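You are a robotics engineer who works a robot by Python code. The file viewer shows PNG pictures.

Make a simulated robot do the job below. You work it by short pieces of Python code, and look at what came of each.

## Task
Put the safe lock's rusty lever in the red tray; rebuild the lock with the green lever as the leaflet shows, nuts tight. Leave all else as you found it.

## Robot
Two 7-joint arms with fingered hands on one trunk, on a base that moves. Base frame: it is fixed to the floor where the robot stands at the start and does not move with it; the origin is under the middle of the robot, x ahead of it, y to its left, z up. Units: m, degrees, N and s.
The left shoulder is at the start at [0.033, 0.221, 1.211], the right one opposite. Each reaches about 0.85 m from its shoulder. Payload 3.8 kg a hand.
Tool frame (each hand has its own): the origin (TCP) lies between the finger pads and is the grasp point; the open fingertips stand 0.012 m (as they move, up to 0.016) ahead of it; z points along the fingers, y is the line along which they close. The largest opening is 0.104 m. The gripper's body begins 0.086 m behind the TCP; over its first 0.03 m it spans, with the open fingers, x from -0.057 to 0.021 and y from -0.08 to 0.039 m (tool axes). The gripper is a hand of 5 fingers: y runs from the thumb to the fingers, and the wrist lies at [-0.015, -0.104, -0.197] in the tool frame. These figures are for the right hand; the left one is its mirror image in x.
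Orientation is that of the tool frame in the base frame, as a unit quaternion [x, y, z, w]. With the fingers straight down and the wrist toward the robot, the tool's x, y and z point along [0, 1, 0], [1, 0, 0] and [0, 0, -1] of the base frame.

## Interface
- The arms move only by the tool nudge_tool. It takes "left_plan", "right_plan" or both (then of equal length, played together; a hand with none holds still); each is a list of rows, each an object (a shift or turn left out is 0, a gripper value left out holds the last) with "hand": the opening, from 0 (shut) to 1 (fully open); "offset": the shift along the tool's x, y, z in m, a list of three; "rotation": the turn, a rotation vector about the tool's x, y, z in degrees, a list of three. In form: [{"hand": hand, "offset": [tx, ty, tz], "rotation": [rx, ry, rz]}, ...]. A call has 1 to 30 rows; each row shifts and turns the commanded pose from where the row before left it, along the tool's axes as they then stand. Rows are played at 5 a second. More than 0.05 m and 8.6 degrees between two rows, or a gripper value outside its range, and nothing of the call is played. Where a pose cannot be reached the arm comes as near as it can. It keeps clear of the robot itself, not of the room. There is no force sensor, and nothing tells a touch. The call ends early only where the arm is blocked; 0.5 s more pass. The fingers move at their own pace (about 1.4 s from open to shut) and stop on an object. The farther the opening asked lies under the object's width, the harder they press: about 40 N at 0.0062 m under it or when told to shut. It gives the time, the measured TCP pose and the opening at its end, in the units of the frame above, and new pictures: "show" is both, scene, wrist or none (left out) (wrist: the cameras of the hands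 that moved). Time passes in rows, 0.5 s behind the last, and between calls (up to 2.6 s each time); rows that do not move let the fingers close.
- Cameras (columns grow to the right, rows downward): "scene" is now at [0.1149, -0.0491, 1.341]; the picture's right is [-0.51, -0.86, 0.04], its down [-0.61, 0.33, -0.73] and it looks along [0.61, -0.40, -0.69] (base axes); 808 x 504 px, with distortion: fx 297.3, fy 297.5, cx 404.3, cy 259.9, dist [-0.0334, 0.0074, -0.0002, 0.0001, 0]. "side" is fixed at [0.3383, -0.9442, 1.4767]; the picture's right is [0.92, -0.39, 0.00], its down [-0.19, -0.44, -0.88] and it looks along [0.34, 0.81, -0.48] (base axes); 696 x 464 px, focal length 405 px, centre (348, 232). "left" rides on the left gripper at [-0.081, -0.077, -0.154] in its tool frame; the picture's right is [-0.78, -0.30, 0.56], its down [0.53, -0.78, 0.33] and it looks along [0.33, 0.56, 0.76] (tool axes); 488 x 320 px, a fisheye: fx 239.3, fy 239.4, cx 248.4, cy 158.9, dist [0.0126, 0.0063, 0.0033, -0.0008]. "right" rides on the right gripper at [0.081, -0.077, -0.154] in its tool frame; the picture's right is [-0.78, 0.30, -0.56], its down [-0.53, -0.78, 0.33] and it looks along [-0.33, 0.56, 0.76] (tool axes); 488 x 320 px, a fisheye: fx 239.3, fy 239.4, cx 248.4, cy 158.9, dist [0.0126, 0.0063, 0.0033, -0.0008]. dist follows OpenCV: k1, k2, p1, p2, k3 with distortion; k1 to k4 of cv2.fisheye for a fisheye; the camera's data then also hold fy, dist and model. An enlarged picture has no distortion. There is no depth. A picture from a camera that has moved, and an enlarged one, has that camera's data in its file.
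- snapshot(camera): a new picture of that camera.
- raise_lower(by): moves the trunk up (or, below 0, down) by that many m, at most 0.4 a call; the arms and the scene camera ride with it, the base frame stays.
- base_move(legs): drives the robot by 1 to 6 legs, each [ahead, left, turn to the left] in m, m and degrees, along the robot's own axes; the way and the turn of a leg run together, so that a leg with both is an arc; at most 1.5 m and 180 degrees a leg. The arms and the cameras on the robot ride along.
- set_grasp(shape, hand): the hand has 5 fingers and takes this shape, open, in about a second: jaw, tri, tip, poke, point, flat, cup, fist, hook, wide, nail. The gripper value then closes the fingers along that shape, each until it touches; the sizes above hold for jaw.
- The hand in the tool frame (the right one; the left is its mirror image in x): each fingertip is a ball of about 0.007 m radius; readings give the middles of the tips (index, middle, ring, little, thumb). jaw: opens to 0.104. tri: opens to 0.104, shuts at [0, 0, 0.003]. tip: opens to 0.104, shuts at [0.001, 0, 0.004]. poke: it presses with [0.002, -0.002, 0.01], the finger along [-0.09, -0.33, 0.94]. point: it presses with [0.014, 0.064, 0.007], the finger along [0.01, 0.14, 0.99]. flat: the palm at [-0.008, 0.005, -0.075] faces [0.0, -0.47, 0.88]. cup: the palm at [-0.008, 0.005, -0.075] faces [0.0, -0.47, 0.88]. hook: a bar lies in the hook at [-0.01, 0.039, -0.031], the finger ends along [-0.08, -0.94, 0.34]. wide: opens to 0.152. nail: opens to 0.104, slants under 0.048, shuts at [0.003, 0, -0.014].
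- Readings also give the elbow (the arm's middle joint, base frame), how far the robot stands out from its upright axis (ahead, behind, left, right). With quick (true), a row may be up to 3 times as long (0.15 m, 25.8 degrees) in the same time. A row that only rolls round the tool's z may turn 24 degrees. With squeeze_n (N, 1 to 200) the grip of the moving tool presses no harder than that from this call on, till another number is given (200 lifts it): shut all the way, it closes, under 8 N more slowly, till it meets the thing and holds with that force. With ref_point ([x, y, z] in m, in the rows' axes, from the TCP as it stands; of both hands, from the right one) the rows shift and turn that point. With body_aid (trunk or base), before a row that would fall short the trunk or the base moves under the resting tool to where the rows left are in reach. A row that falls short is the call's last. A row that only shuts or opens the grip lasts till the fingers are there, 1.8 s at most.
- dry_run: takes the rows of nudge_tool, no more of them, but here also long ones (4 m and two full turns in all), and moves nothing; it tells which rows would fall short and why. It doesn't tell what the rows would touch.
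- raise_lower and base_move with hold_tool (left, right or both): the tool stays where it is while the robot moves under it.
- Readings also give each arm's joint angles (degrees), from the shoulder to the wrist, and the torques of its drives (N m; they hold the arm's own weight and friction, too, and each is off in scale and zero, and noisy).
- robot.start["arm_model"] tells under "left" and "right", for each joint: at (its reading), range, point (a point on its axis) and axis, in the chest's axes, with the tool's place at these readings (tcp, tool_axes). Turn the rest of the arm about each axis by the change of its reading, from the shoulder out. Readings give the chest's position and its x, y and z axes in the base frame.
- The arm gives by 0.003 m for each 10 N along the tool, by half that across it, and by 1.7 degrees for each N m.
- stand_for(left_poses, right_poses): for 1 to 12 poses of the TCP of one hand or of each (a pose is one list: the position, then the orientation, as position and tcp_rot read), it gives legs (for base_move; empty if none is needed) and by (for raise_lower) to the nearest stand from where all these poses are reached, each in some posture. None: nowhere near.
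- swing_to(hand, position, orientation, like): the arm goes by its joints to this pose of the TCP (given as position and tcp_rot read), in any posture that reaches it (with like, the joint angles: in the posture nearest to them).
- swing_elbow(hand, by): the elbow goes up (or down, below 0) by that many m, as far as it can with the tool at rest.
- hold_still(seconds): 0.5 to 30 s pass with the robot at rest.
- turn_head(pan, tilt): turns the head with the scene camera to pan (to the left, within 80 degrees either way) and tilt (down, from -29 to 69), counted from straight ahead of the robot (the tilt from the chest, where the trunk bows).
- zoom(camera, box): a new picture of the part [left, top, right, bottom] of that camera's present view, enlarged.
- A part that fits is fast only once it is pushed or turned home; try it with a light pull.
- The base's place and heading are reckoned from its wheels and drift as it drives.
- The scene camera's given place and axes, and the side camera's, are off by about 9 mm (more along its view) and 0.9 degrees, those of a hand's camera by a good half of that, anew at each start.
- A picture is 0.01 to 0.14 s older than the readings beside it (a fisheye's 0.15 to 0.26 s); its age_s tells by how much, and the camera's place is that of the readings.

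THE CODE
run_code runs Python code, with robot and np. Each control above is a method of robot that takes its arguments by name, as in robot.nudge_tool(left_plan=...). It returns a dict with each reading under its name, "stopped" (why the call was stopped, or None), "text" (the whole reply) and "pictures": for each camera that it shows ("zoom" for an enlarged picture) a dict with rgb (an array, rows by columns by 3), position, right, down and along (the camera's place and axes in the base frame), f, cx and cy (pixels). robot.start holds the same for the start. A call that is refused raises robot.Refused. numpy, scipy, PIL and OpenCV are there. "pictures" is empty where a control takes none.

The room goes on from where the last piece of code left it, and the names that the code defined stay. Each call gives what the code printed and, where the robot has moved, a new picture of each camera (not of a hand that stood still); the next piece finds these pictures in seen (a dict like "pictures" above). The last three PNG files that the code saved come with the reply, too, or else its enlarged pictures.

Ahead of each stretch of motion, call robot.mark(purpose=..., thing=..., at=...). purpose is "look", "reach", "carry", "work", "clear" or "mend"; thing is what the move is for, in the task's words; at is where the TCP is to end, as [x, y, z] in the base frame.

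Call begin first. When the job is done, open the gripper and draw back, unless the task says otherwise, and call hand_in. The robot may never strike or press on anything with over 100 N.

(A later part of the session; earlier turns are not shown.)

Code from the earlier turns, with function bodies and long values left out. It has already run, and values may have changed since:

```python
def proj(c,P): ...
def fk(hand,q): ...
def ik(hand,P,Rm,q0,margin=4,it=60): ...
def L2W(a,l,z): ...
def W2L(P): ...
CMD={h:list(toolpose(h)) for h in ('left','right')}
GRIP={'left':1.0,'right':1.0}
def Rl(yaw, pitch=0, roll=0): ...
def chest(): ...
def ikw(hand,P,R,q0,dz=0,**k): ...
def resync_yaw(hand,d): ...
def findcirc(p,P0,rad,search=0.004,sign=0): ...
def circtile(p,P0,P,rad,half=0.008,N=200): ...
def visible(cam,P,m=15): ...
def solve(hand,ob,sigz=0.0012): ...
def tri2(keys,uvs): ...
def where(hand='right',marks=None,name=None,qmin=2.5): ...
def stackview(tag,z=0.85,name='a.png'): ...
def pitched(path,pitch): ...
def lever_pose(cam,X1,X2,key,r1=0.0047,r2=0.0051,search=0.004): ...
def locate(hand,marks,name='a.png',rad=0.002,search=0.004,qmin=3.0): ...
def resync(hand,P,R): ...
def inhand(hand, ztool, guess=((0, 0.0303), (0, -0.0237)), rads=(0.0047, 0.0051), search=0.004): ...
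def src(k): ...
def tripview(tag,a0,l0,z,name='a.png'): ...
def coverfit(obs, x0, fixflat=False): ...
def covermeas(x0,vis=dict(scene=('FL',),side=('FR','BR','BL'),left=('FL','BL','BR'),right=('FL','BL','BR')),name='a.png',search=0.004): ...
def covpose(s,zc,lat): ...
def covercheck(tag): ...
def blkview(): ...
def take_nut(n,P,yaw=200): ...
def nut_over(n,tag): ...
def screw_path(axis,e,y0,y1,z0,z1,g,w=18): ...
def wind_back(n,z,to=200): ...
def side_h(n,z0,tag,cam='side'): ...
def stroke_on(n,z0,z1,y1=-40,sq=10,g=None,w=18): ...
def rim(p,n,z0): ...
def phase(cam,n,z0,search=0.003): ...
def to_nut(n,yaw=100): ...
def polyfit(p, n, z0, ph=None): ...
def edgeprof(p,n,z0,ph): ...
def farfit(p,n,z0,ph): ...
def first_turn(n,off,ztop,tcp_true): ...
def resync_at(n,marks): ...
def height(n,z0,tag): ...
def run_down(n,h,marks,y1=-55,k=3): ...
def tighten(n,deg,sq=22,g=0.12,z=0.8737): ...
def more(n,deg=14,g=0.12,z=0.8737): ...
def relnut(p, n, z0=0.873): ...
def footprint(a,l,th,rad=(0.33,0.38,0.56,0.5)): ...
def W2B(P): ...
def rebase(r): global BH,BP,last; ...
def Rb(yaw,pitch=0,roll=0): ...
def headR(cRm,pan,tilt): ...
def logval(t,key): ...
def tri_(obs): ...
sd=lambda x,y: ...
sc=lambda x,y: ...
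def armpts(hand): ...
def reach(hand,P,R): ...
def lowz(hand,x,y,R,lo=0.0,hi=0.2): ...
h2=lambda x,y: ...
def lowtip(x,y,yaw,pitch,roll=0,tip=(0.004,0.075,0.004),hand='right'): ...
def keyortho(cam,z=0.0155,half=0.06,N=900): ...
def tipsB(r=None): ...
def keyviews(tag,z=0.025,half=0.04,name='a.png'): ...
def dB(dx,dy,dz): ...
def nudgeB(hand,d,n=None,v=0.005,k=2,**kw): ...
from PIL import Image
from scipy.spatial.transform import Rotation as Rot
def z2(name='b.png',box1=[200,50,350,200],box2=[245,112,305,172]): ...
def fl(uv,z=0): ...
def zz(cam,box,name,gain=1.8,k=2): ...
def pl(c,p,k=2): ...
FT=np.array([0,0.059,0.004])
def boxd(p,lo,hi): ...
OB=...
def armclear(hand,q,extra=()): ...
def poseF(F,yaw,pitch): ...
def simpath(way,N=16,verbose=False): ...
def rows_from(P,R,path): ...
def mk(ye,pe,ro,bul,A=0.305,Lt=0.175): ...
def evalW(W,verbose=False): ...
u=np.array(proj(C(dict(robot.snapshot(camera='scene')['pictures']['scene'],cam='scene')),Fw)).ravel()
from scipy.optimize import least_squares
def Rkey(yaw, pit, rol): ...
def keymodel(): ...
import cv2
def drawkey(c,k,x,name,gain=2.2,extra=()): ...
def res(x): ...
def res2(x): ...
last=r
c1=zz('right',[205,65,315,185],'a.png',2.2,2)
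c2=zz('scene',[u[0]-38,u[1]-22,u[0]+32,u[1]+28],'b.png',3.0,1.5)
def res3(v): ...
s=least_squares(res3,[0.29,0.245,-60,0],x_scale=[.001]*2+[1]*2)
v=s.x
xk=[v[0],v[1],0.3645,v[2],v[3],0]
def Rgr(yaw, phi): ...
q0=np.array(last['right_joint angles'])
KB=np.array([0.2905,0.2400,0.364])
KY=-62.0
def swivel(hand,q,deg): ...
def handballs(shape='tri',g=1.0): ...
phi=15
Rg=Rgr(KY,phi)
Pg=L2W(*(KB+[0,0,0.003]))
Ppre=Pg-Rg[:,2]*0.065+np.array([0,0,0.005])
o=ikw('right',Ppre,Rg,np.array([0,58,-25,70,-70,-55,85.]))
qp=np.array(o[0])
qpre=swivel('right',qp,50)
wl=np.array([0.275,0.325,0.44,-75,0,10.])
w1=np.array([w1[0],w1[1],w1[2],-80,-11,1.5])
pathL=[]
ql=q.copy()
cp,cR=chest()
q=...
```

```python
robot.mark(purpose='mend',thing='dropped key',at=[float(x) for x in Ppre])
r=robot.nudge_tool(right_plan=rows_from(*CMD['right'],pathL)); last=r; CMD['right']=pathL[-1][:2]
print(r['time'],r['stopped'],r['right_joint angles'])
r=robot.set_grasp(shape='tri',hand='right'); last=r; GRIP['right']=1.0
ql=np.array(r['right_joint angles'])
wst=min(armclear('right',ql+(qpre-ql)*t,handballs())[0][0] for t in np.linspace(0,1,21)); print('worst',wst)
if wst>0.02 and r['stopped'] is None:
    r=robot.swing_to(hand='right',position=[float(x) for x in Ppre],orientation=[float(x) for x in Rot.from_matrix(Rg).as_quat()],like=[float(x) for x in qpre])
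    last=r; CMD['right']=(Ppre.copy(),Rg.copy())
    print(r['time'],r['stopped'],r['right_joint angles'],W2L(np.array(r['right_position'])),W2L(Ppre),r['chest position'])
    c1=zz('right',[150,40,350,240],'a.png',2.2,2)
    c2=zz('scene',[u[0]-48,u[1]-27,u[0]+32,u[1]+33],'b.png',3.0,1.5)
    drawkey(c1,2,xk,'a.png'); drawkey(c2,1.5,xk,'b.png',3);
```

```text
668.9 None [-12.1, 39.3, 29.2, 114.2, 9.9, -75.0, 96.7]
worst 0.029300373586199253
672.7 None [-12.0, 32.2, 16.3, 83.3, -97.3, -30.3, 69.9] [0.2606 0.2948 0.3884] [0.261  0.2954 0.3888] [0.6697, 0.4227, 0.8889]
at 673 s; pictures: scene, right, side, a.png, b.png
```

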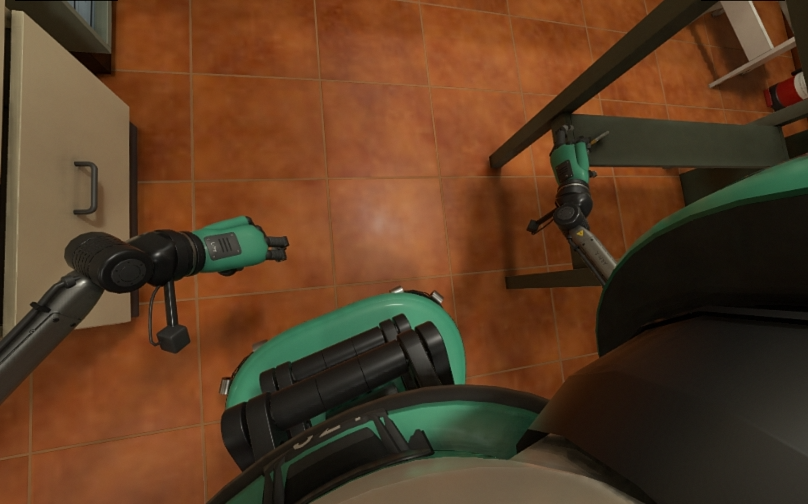

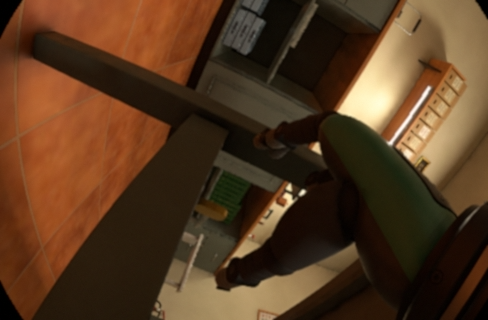

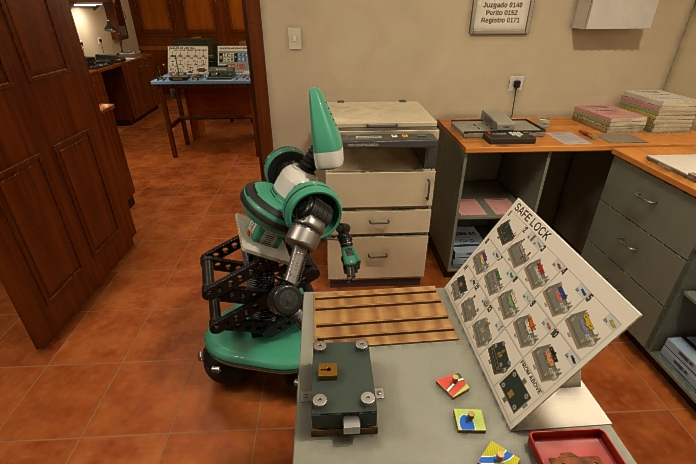

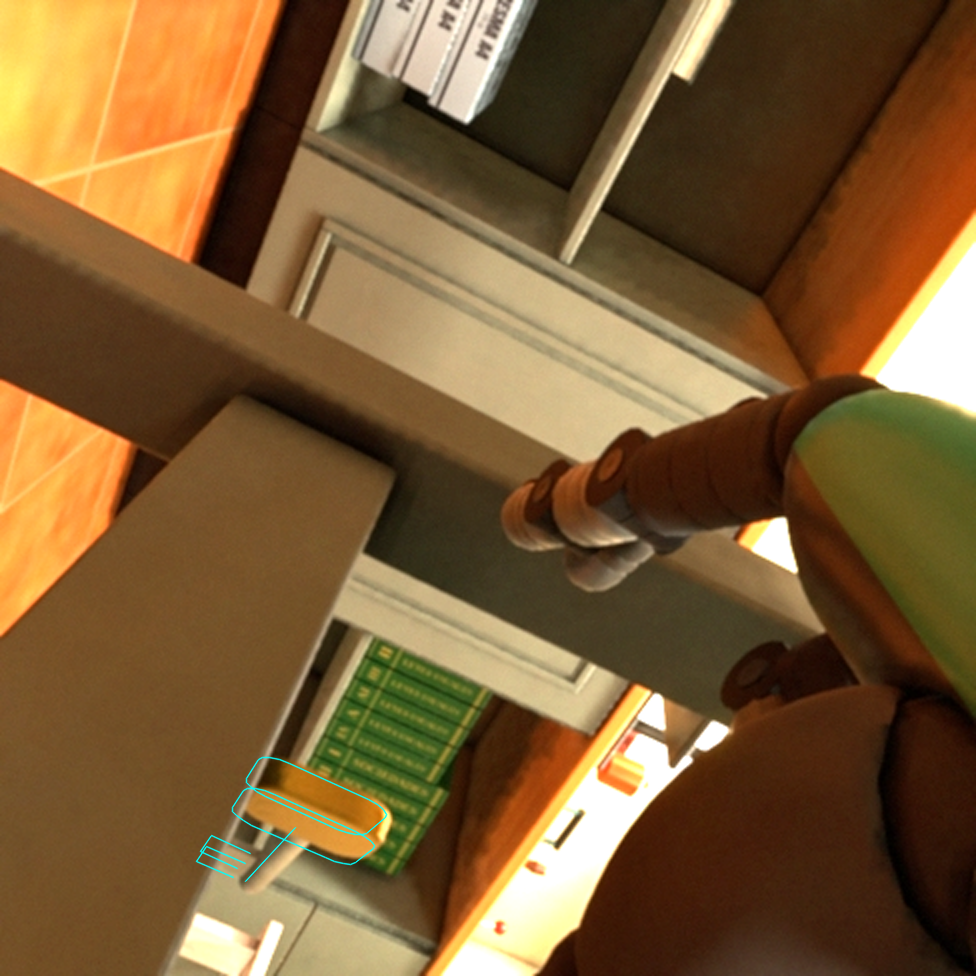

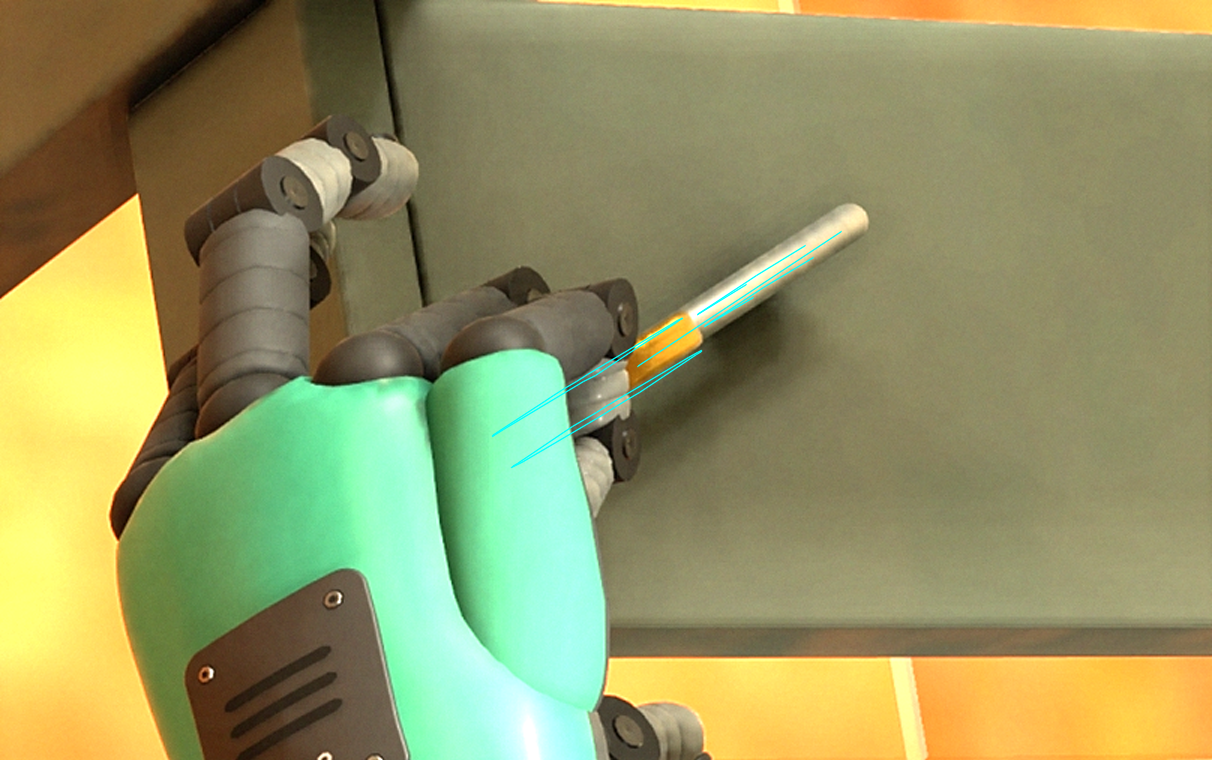

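```python
c1=zz('right',[180,180,245,245],'a.png',2.6,2)
print(W2L(np.array(c1['position'])) if 'position' in c1 else c1.keys())
T=np.array(last['right_position']); Rt=Rot.from_quat(last['right_tcp_rot']).as_matrix()
print('cam in tool',Rt.T@(np.array(c1['position'])-T))
drawkey(c1,2,xk,'b.png',2.6);
```

```text
[0.1205 0.4044 0.3481]
cam in tool [ 0.0814 -0.0728 -0.146 ]
at 673 s; pictures: a.png, b.png
```

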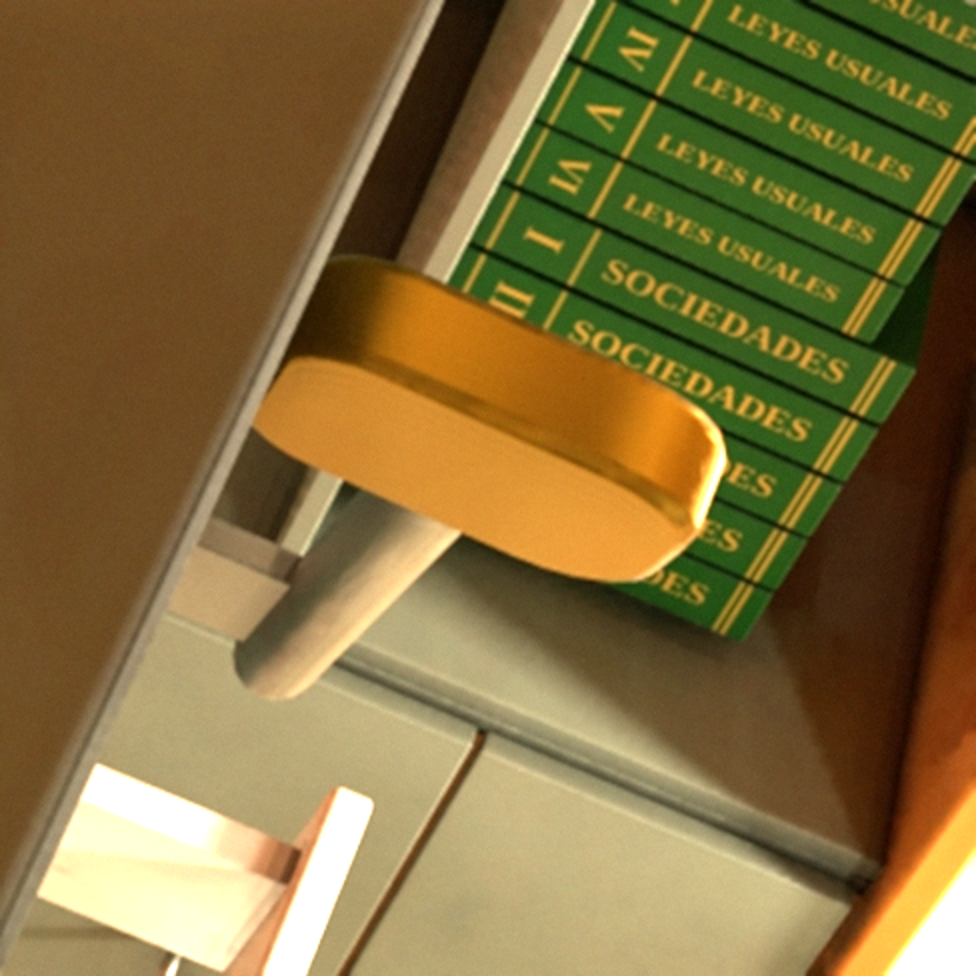

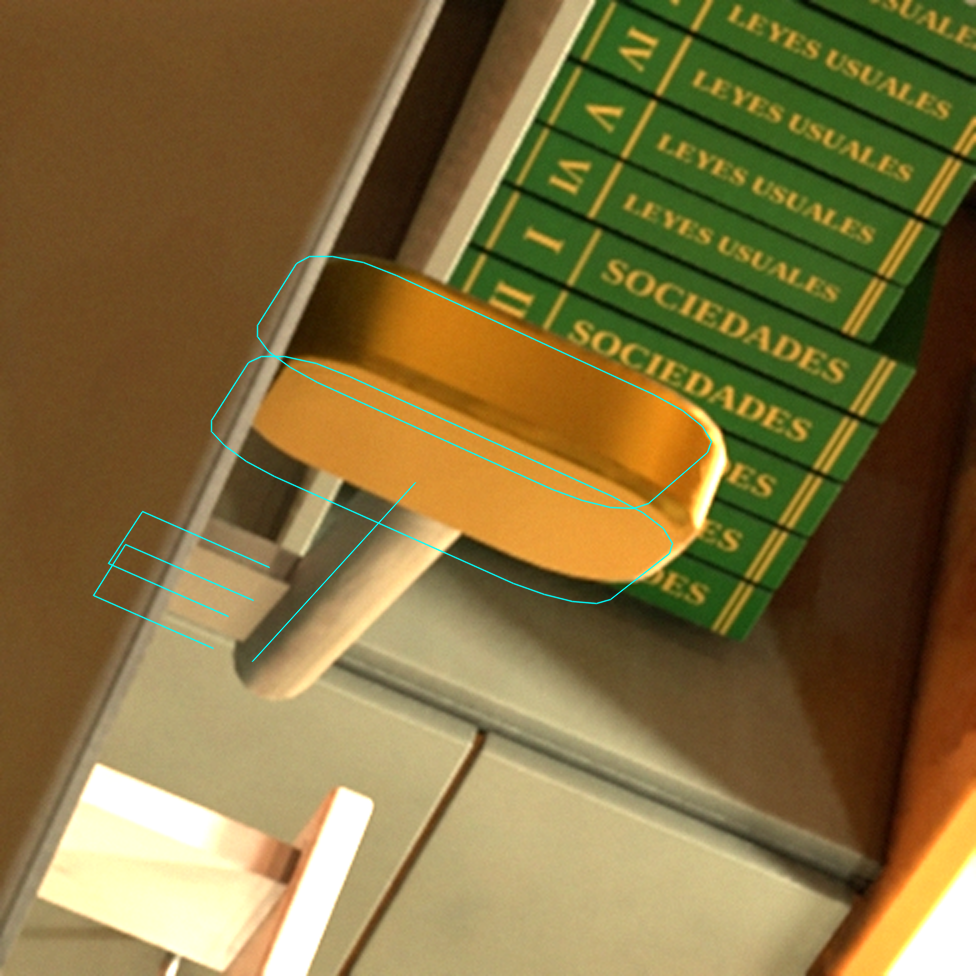

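```python
Kd=Rkey(KY,0,0)[:,0]
Pg=L2W(0.2905,0.2400,0.3700)-Kd*0.0015
Tn=np.array(last['right_position']); CMD['right']=(0.5*(Tn+CMD['right'][0]),CMD['right'][1])
P0_,R0_=CMD['right']; path=[]
for t,g in ((0.08,0.85),(0.25,0.7),(0.47,0.55),(0.68,0.4),(0.85,0.3),(0.96,0.26),(1,0.26),(1,0.26)):
    path.append((P0_+(Pg-P0_)*t,Rg,g))
robot.mark(purpose='reach',thing='key',at=[float(x) for x in Pg])
r=robot.nudge_tool(right_plan=rows_from(P0_,R0_,path)); last=r; CMD['right']=path[-1][:2]; GRIP['right']=0.26
print(r['time'],r['stopped'],r['right_fingertips'],W2L(np.array(r['right_position'])),W2L(Pg),r['right_joint angles'])
c1=zz('right',[190,140,280,240],'a.png',2.6,2)
c2=zz('scene',[u[0]-38,u[1]-22,u[0]+22,u[1]+28],'b.png',3.0,1.5)
```

```text
674.8 None [[0.0088, 0.0187, 0.0045], [-0.0093, 0.0192, 0.0036], [-0.0254, -0.007, -0.0554], [-0.037, -0.0077, -0.0615], [0.0007, -0.0175, 0.0021]] [0.2909 0.2417 0.37  ] [0.2898 0.2413 0.37  ] [-2.2, 41.3, 8.1, 65.2, -103.5, -32.2, 86.0]
at 675 s; pictures: scene, right, side, a.png, b.png
```

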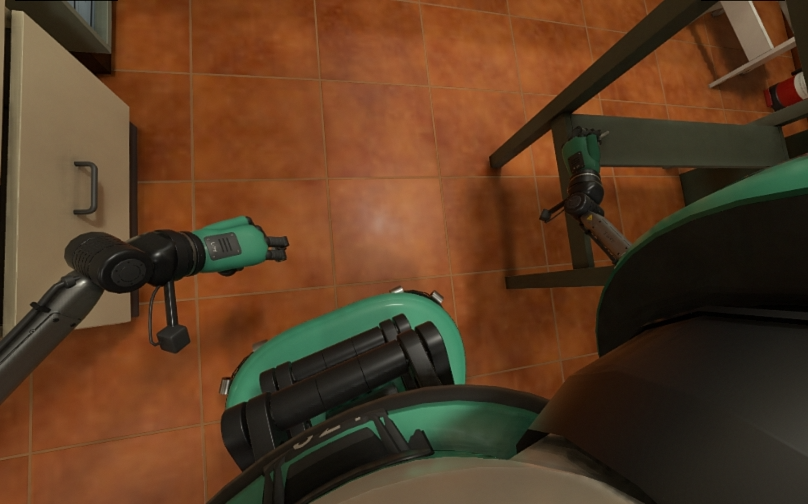

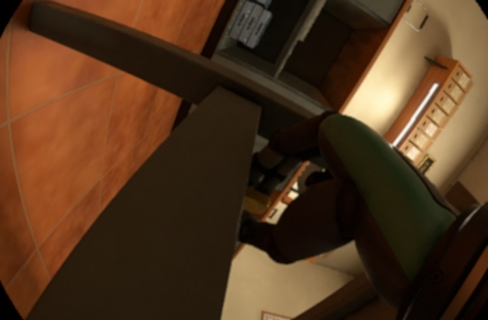

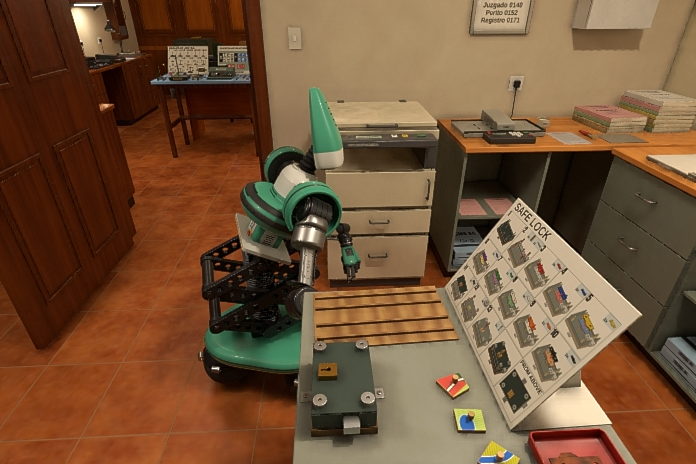

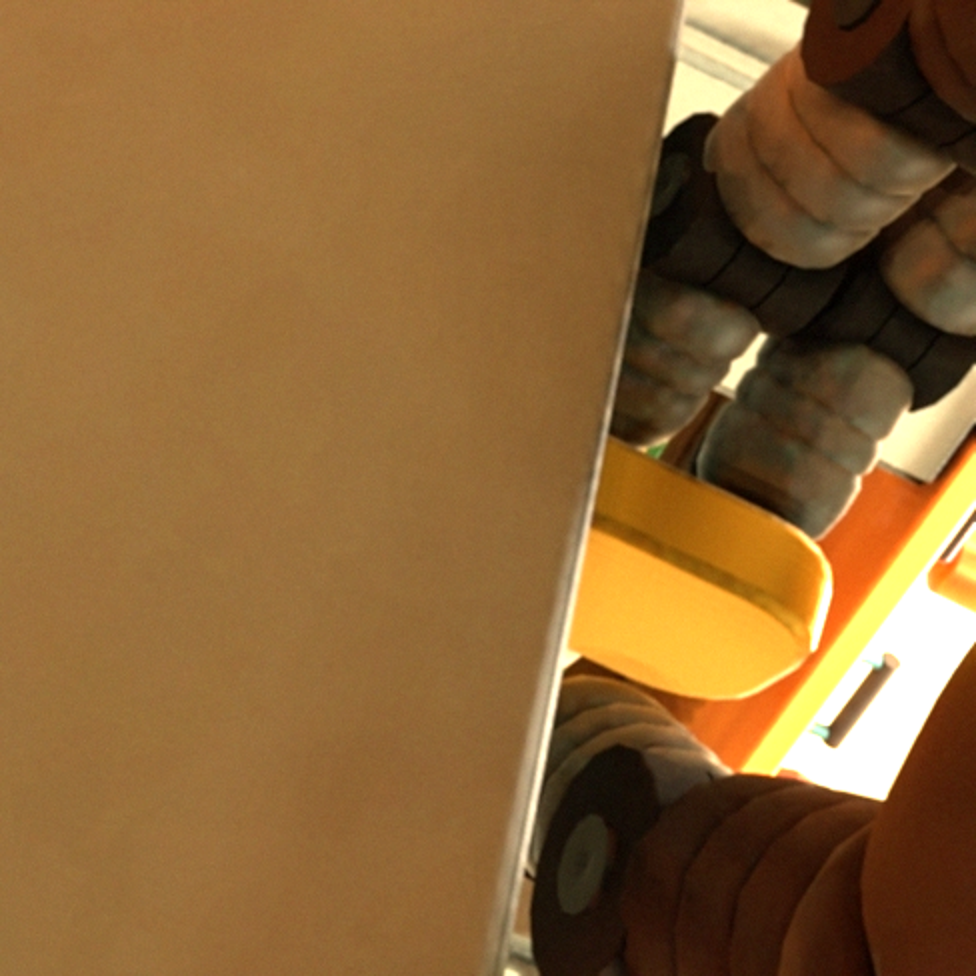

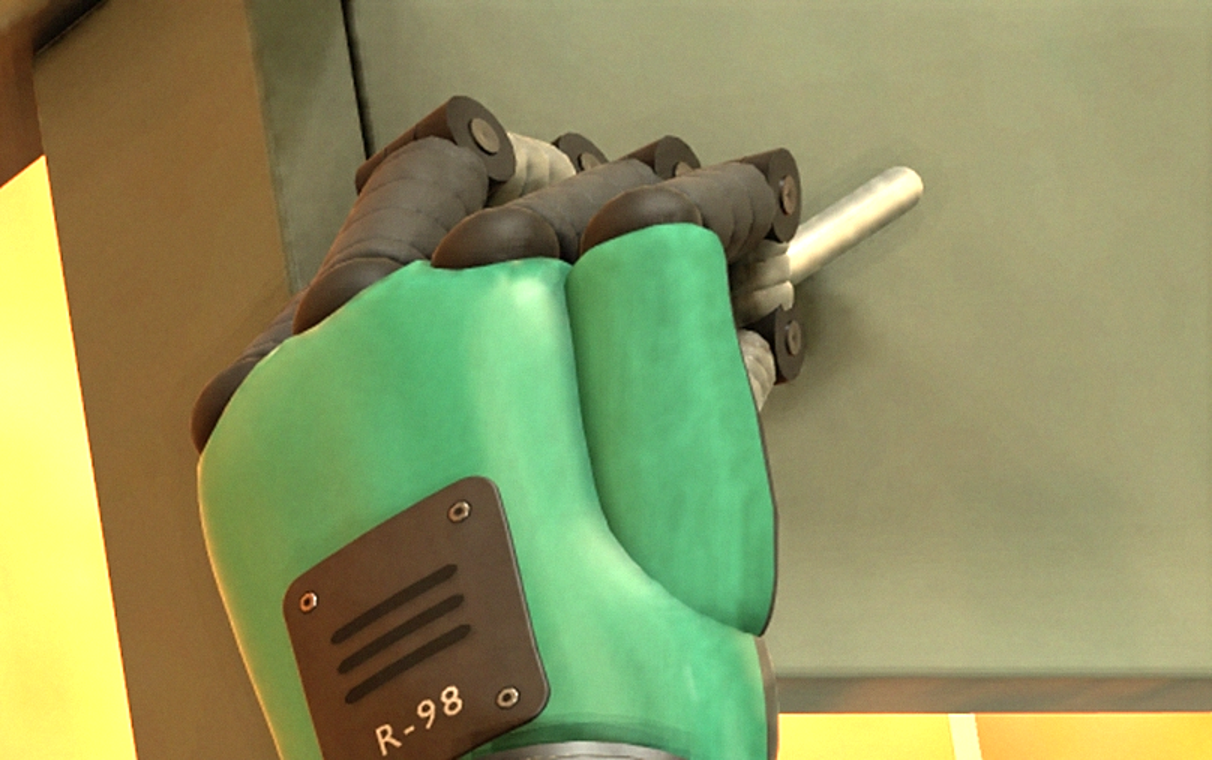

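```python
KD=dict(L=0.0125,W=0.0148,t=0.0035,r=0.008,tip=0.081,bit=0.0135)
def keymodel():
    L_,W_,t,rr=KD['L'],KD['W'],KD['t'],KD['r']; out=[]
    for cx,cz,a0 in [(L_-rr,W_-rr,0),(-L_+rr,W_-rr,90),(-L_+rr,-W_+rr,180),(L_-rr,-W_+rr,270)]:
        for a in np.radians(np.linspace(a0,a0+90,7)): out.append((cx+rr*np.cos(a),cz+rr*np.sin(a)))
    out.append(out[0])
    L=[[(x,y,z) for x,z in out] for y in (-t,t)]
    L.append([(L_,0,0),(KD['tip'],0,0)])
    for y in (-0.0015,0.0015): L.append([(KD['tip']-0.026,y,-0.004),(KD['tip']-0.026,y,-KD['bit']),(KD['tip']-0.005,y,-KD['bit']),(KD['tip']-0.005,y,-0.004)])
    return [np.array(l) for l in L]
xk=[0.2905,0.2400,0.3665,-62,1,0]
T=np.array(last['right_position']); Rt=Rot.from_quat(last['right_tcp_rot']).as_matrix()
tp=[T+Rt@np.array(last['right_fingertips'][i]) for i in (0,1,4)]
im=drawkey(c1,2,xk,None,2.6,extra=tp)
f=c1['f']*2
for p in tp:
    uv=np.array(proj(c1,p)).ravel()*2; dist=(p-np.array(c1['position']))@np.array(c1['along']); cv2.circle(im,tuple(uv.round().astype(int)),int(f*0.007/dist),(255,0,0),1,cv2.LINE_AA)
Image.fromarray(im).save('a.png')
R=Rkey(*xk[3:6]); P=L2W(*xk[:3]); print([np.round(R.T@(p-P)*1000,1) for p in tp])
cl=zz('left',[150,0,260,60],'b.png',2.5,2)
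```

```text
[array([ 0.9, 19.8, -6.2]), array([ 4.5, 20.3, 11.5]), array([  0.4, -16.4,   2.4])]
at 675 s; pictures: a.png, b.png
```

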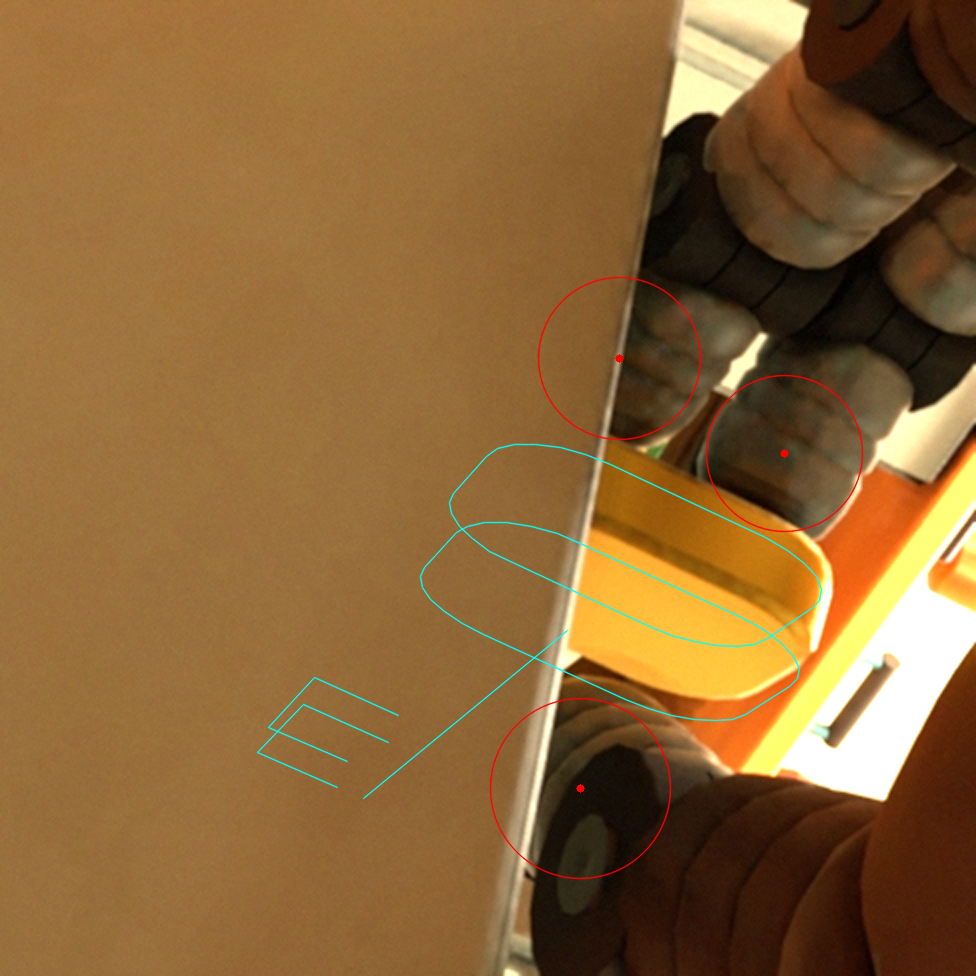

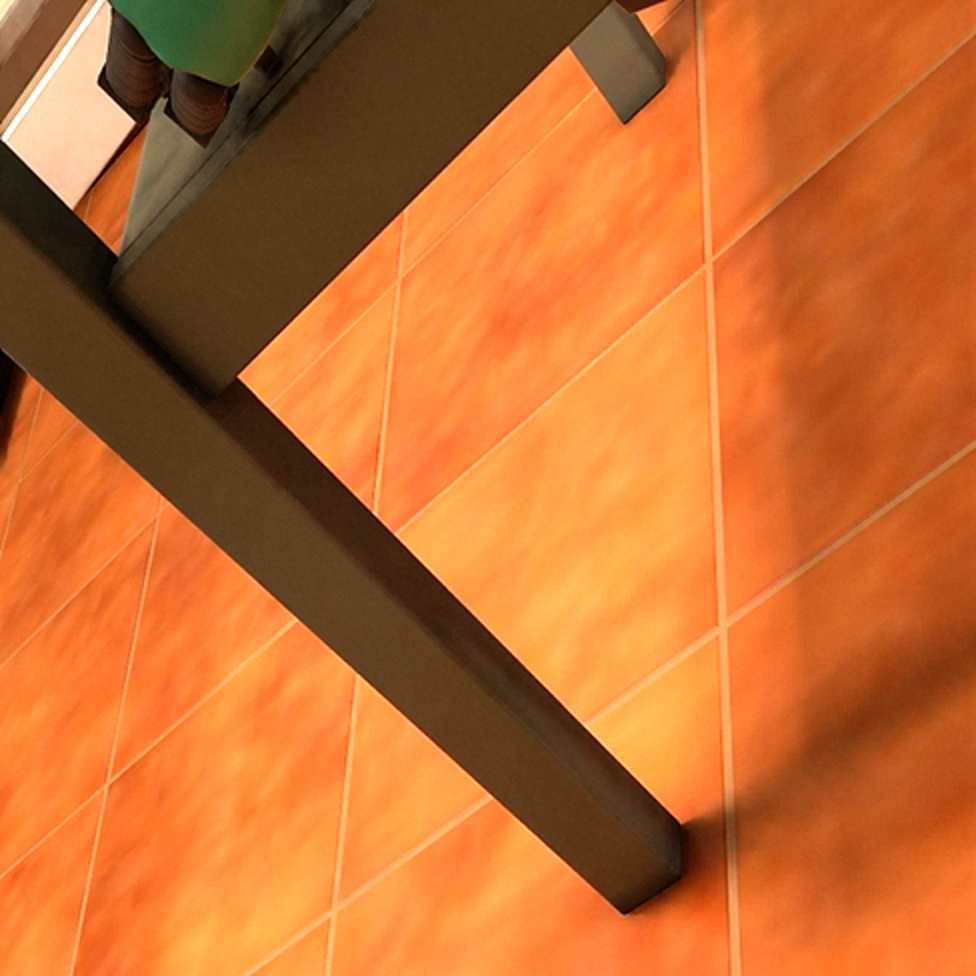

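```python
robot.mark(purpose='reach',thing='key',at=[float(x) for x in Pg])
r=robot.nudge_tool(right_plan=[{'hand':0.04},{'hand':0.04},{'hand':0.04}],squeeze_n=12); last=r; GRIP['right']=0.04
print(r['time'],r['stopped'],r['right_fingertips'],r['right_gripper_width'])
c1=zz('right',[190,140,280,240],'b.png',2.6,2)
P0_,R0_=CMD['right']
path=[(P0_+np.array([0,0,dz]),R0_,0.04) for dz in (0.003,0.009,0.017,0.025,0.03)]
if 0.002<r['right_gripper_width']<0.010:
    robot.mark(purpose='carry',thing='key',at=[float(x) for x in path[-1][0]])
    r=robot.nudge_tool(right_plan=rows_from(P0_,R0_,path)); last=r; CMD['right']=path[-1][:2]
    print(r['time'],r['stopped'],r['right_fingertips'],r['right_gripper_width'],r['right_joint angles'])
    c1=zz('right',[170,140,290,260],'a.png',2.6,2)
    c2=zz('scene',[u[0]-33,u[1]-27,u[0]+32,u[1]+23],'c.png',3.0,1.2)
```

```text
676.5 None [[0.0086, 0.0096, 0.0038], [-0.0079, 0.0108, 0.0041], [-0.0244, -0.0069, -0.0555], [-0.037, -0.0077, -0.0615], [0.0013, -0.0108, 0.0033]] 0.0053
678.0 None [[0.0086, 0.0096, 0.0038], [-0.0082, 0.0102, 0.0046], [-0.0244, -0.0069, -0.0555], [-0.037, -0.0077, -0.0615], [-0.0003, -0.0094, 0.0031]] 0.0026 [-8.6, 40.7, 15.0, 74.0, -98.2, -28.7, 79.3]
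at 678 s; pictures: scene, right, side, b.png, a.png, c.png
```

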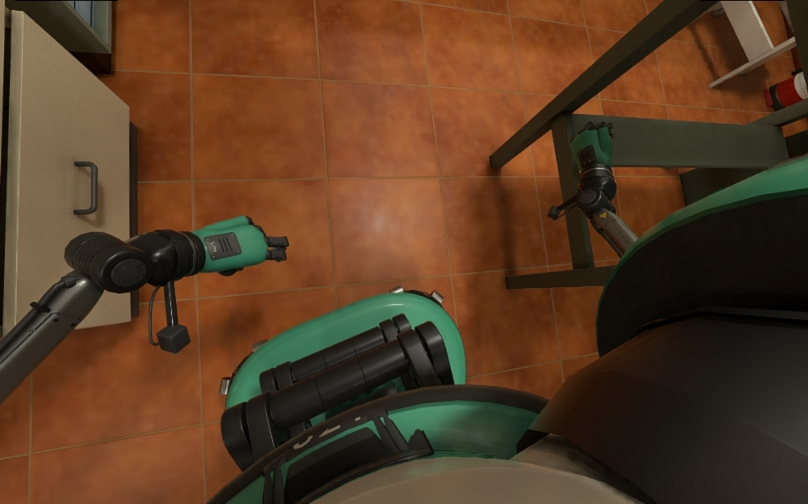

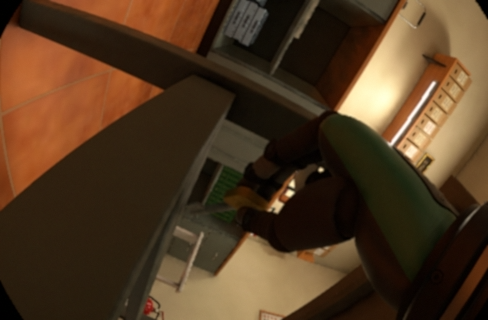

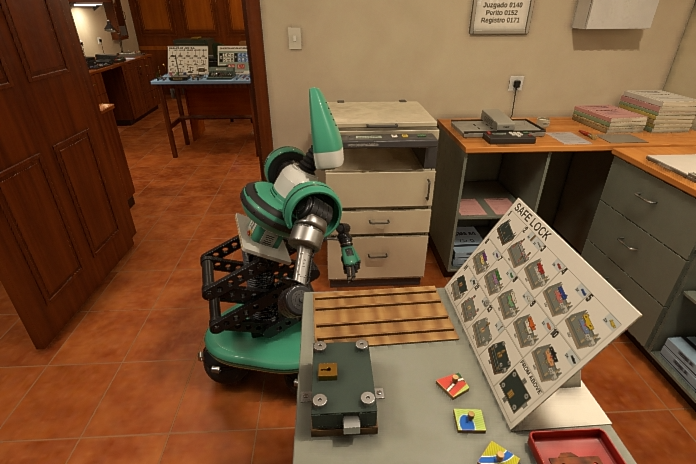

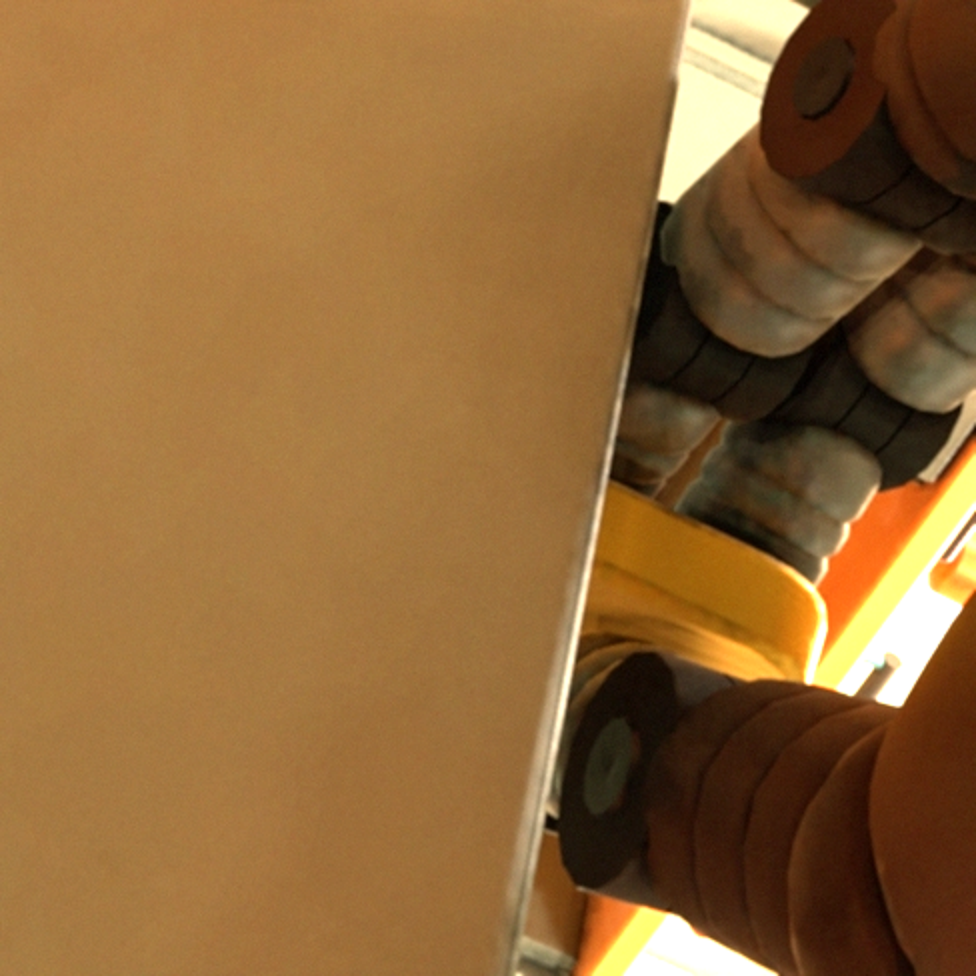

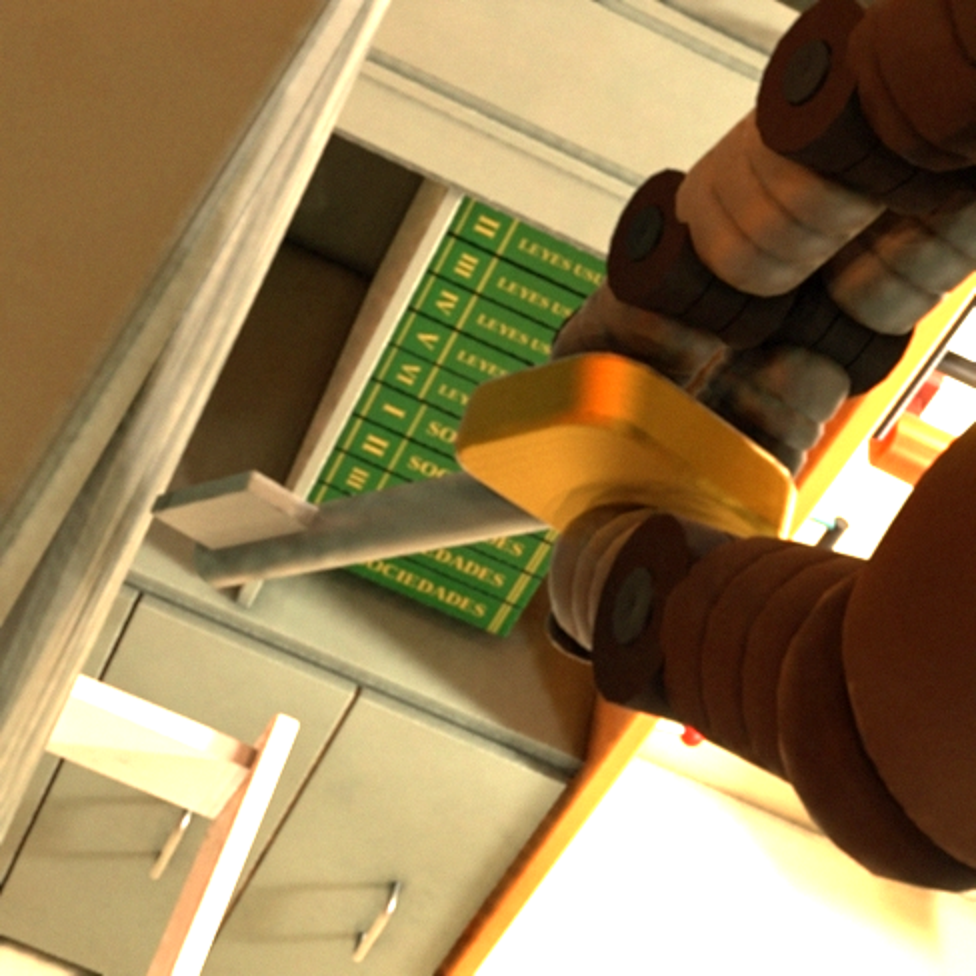

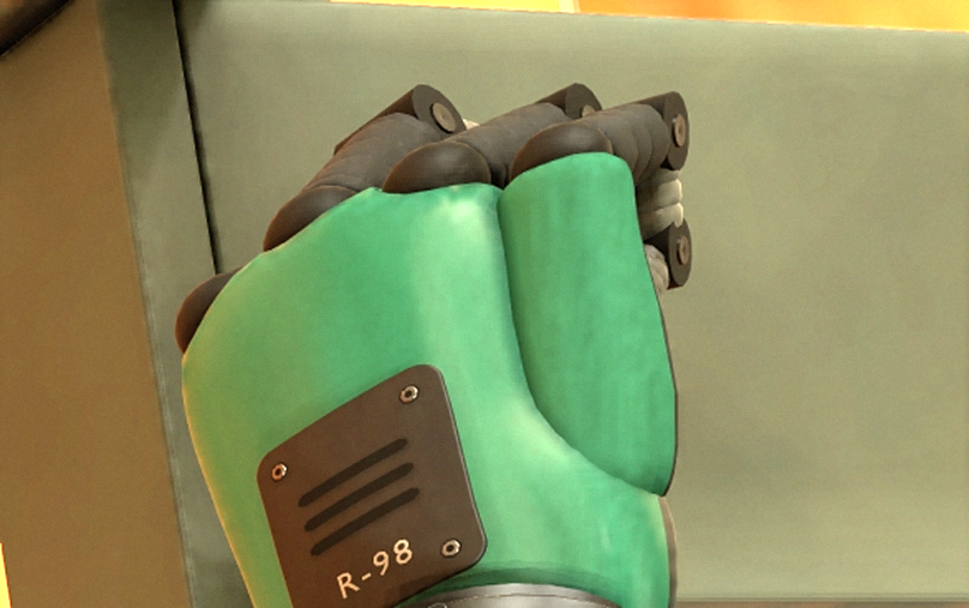

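```python
KD.update(t=0.0031,r=0.006)
obs=[(c1,2,(KD['tip'],0,0),(218,565)),(c1,2,(KD['tip']-0.005,-0.0015,-KD['bit']),(152,513)),(c1,2,(KD['tip']-0.026,-0.0015,-KD['bit']),(247,486)),(c1,2,(KD['tip']-0.026,0.0015,-KD['bit']),(253,472)),
     (c1,2,(-0.0107,-0.0031,-0.013),(600,425)),(c1,2,(-0.0107,0.0031,-0.013),(603,354)),(c1,2,(0.0107,-0.0031,-0.013),(458,452)),(c1,2,(-0.0107,0.0031,0.013),(790,480)),(c1,2,(-0.0107,-0.0031,0.013),(785,540))]
s=least_squares(res,[0.29,0.24,0.395,-62,20,0],x_scale=[.001]*3+[1]*3); xk=s.x; print(np.round(xk,4),np.round(res(xk)))
T=np.array(last['right_position']); Rt=Rot.from_quat(last['right_tcp_rot']).as_matrix()
tp=[T+Rt@np.array(last['right_fingertips'][i]) for i in (0,1,4)]
R=Rkey(*xk[3:6]); P=L2W(*xk[:3]); print('tips in key frame',[np.round(R.T@(p-P)*1000,1) for p in tp]); print('axis in tool',np.round(Rt.T@R[:,0],3),'bow in tool',np.round(Rt.T@(P-T)*1000,1))
drawkey(c1,2,xk,'a.png',2.6,extra=tp);
```

```text
[  0.2913   0.2381   0.3944 -64.1748  23.0786  -3.0718] [ 7. -9.  3.  4. -8.  8. -5. -0. -5. -8. 10.  6.  1. -1.  2.  3. -5. -2.]
tips in key frame [array([ 0.3, 10.3, -4.8]), array([-1.2, 10.2, 11.9]), array([-1.1, -9.1,  3.2])]
axis in tool [ 0.138 -0.029  0.99 ] bow in tool [ 3.4 -0.5  3.9]
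at 678 s; pictures: a.png
```

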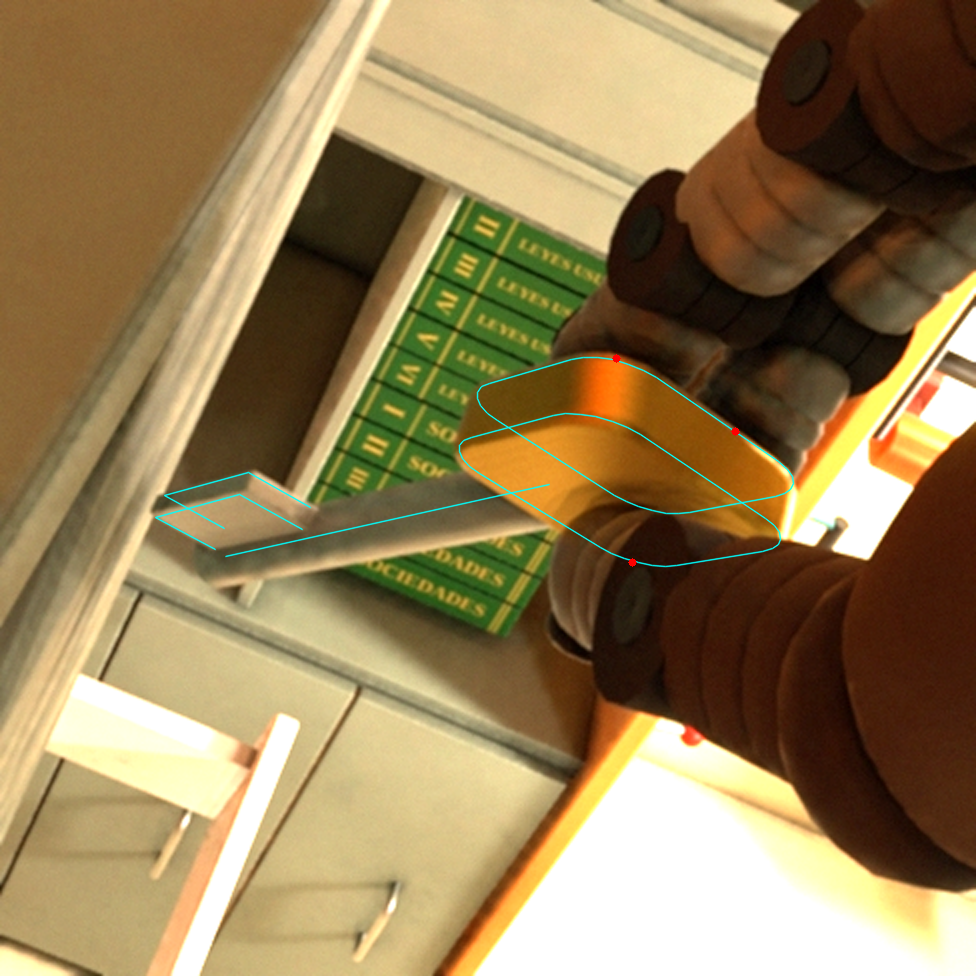

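```python
r=robot.nudge_tool(right_plan=[{'hand':0.0},{'hand':0.0},{'hand':0.0}],squeeze_n=12); last=r; GRIP['right']=0.0
print(r['time'],r['stopped'],r['right_fingertips'],r['right_gripper_width'])
ca=zz('right',[170,140,290,260],'b.png',2.6,2)
P0_,R0_=CMD['right']
path=[(P0_+np.array([0,0,dz]),R0_,0.0) for dz in (0.004,0.011,0.017,0.02)]
if r['right_gripper_width']>0.0005:
    robot.mark(purpose='carry',thing='key',at=[float(x) for x in path[-1][0]])
    r=robot.nudge_tool(right_plan=rows_from(P0_,R0_,path)); last=r; CMD['right']=path[-1][:2]
    print(r['time'],r['stopped'],r['right_fingertips'],r['right_gripper_width'],r['right_joint angles'])
    c1=zz('right',[170,140,290,260],'a.png',2.6,2)
```

```text
679.2 None [[0.0088, 0.0084, 0.0042], [-0.0082, 0.0087, 0.0046], [-0.025, -0.007, -0.0621], [-0.0357, -0.0064, -0.0672], [-0.0006, -0.0096, 0.0039]] 0.0023
680.5 None [[0.0088, 0.0084, 0.0042], [-0.0082, 0.0087, 0.0046], [-0.0253, -0.0036, -0.0665], [-0.0376, -0.0058, -0.071], [0.0012, -0.0092, 0.0034]] 0.0023 [-11.5, 39.4, 19.9, 78.6, -96.1, -25.7, 75.4]
at 680 s; pictures: scene, right, side, b.png, a.png
```

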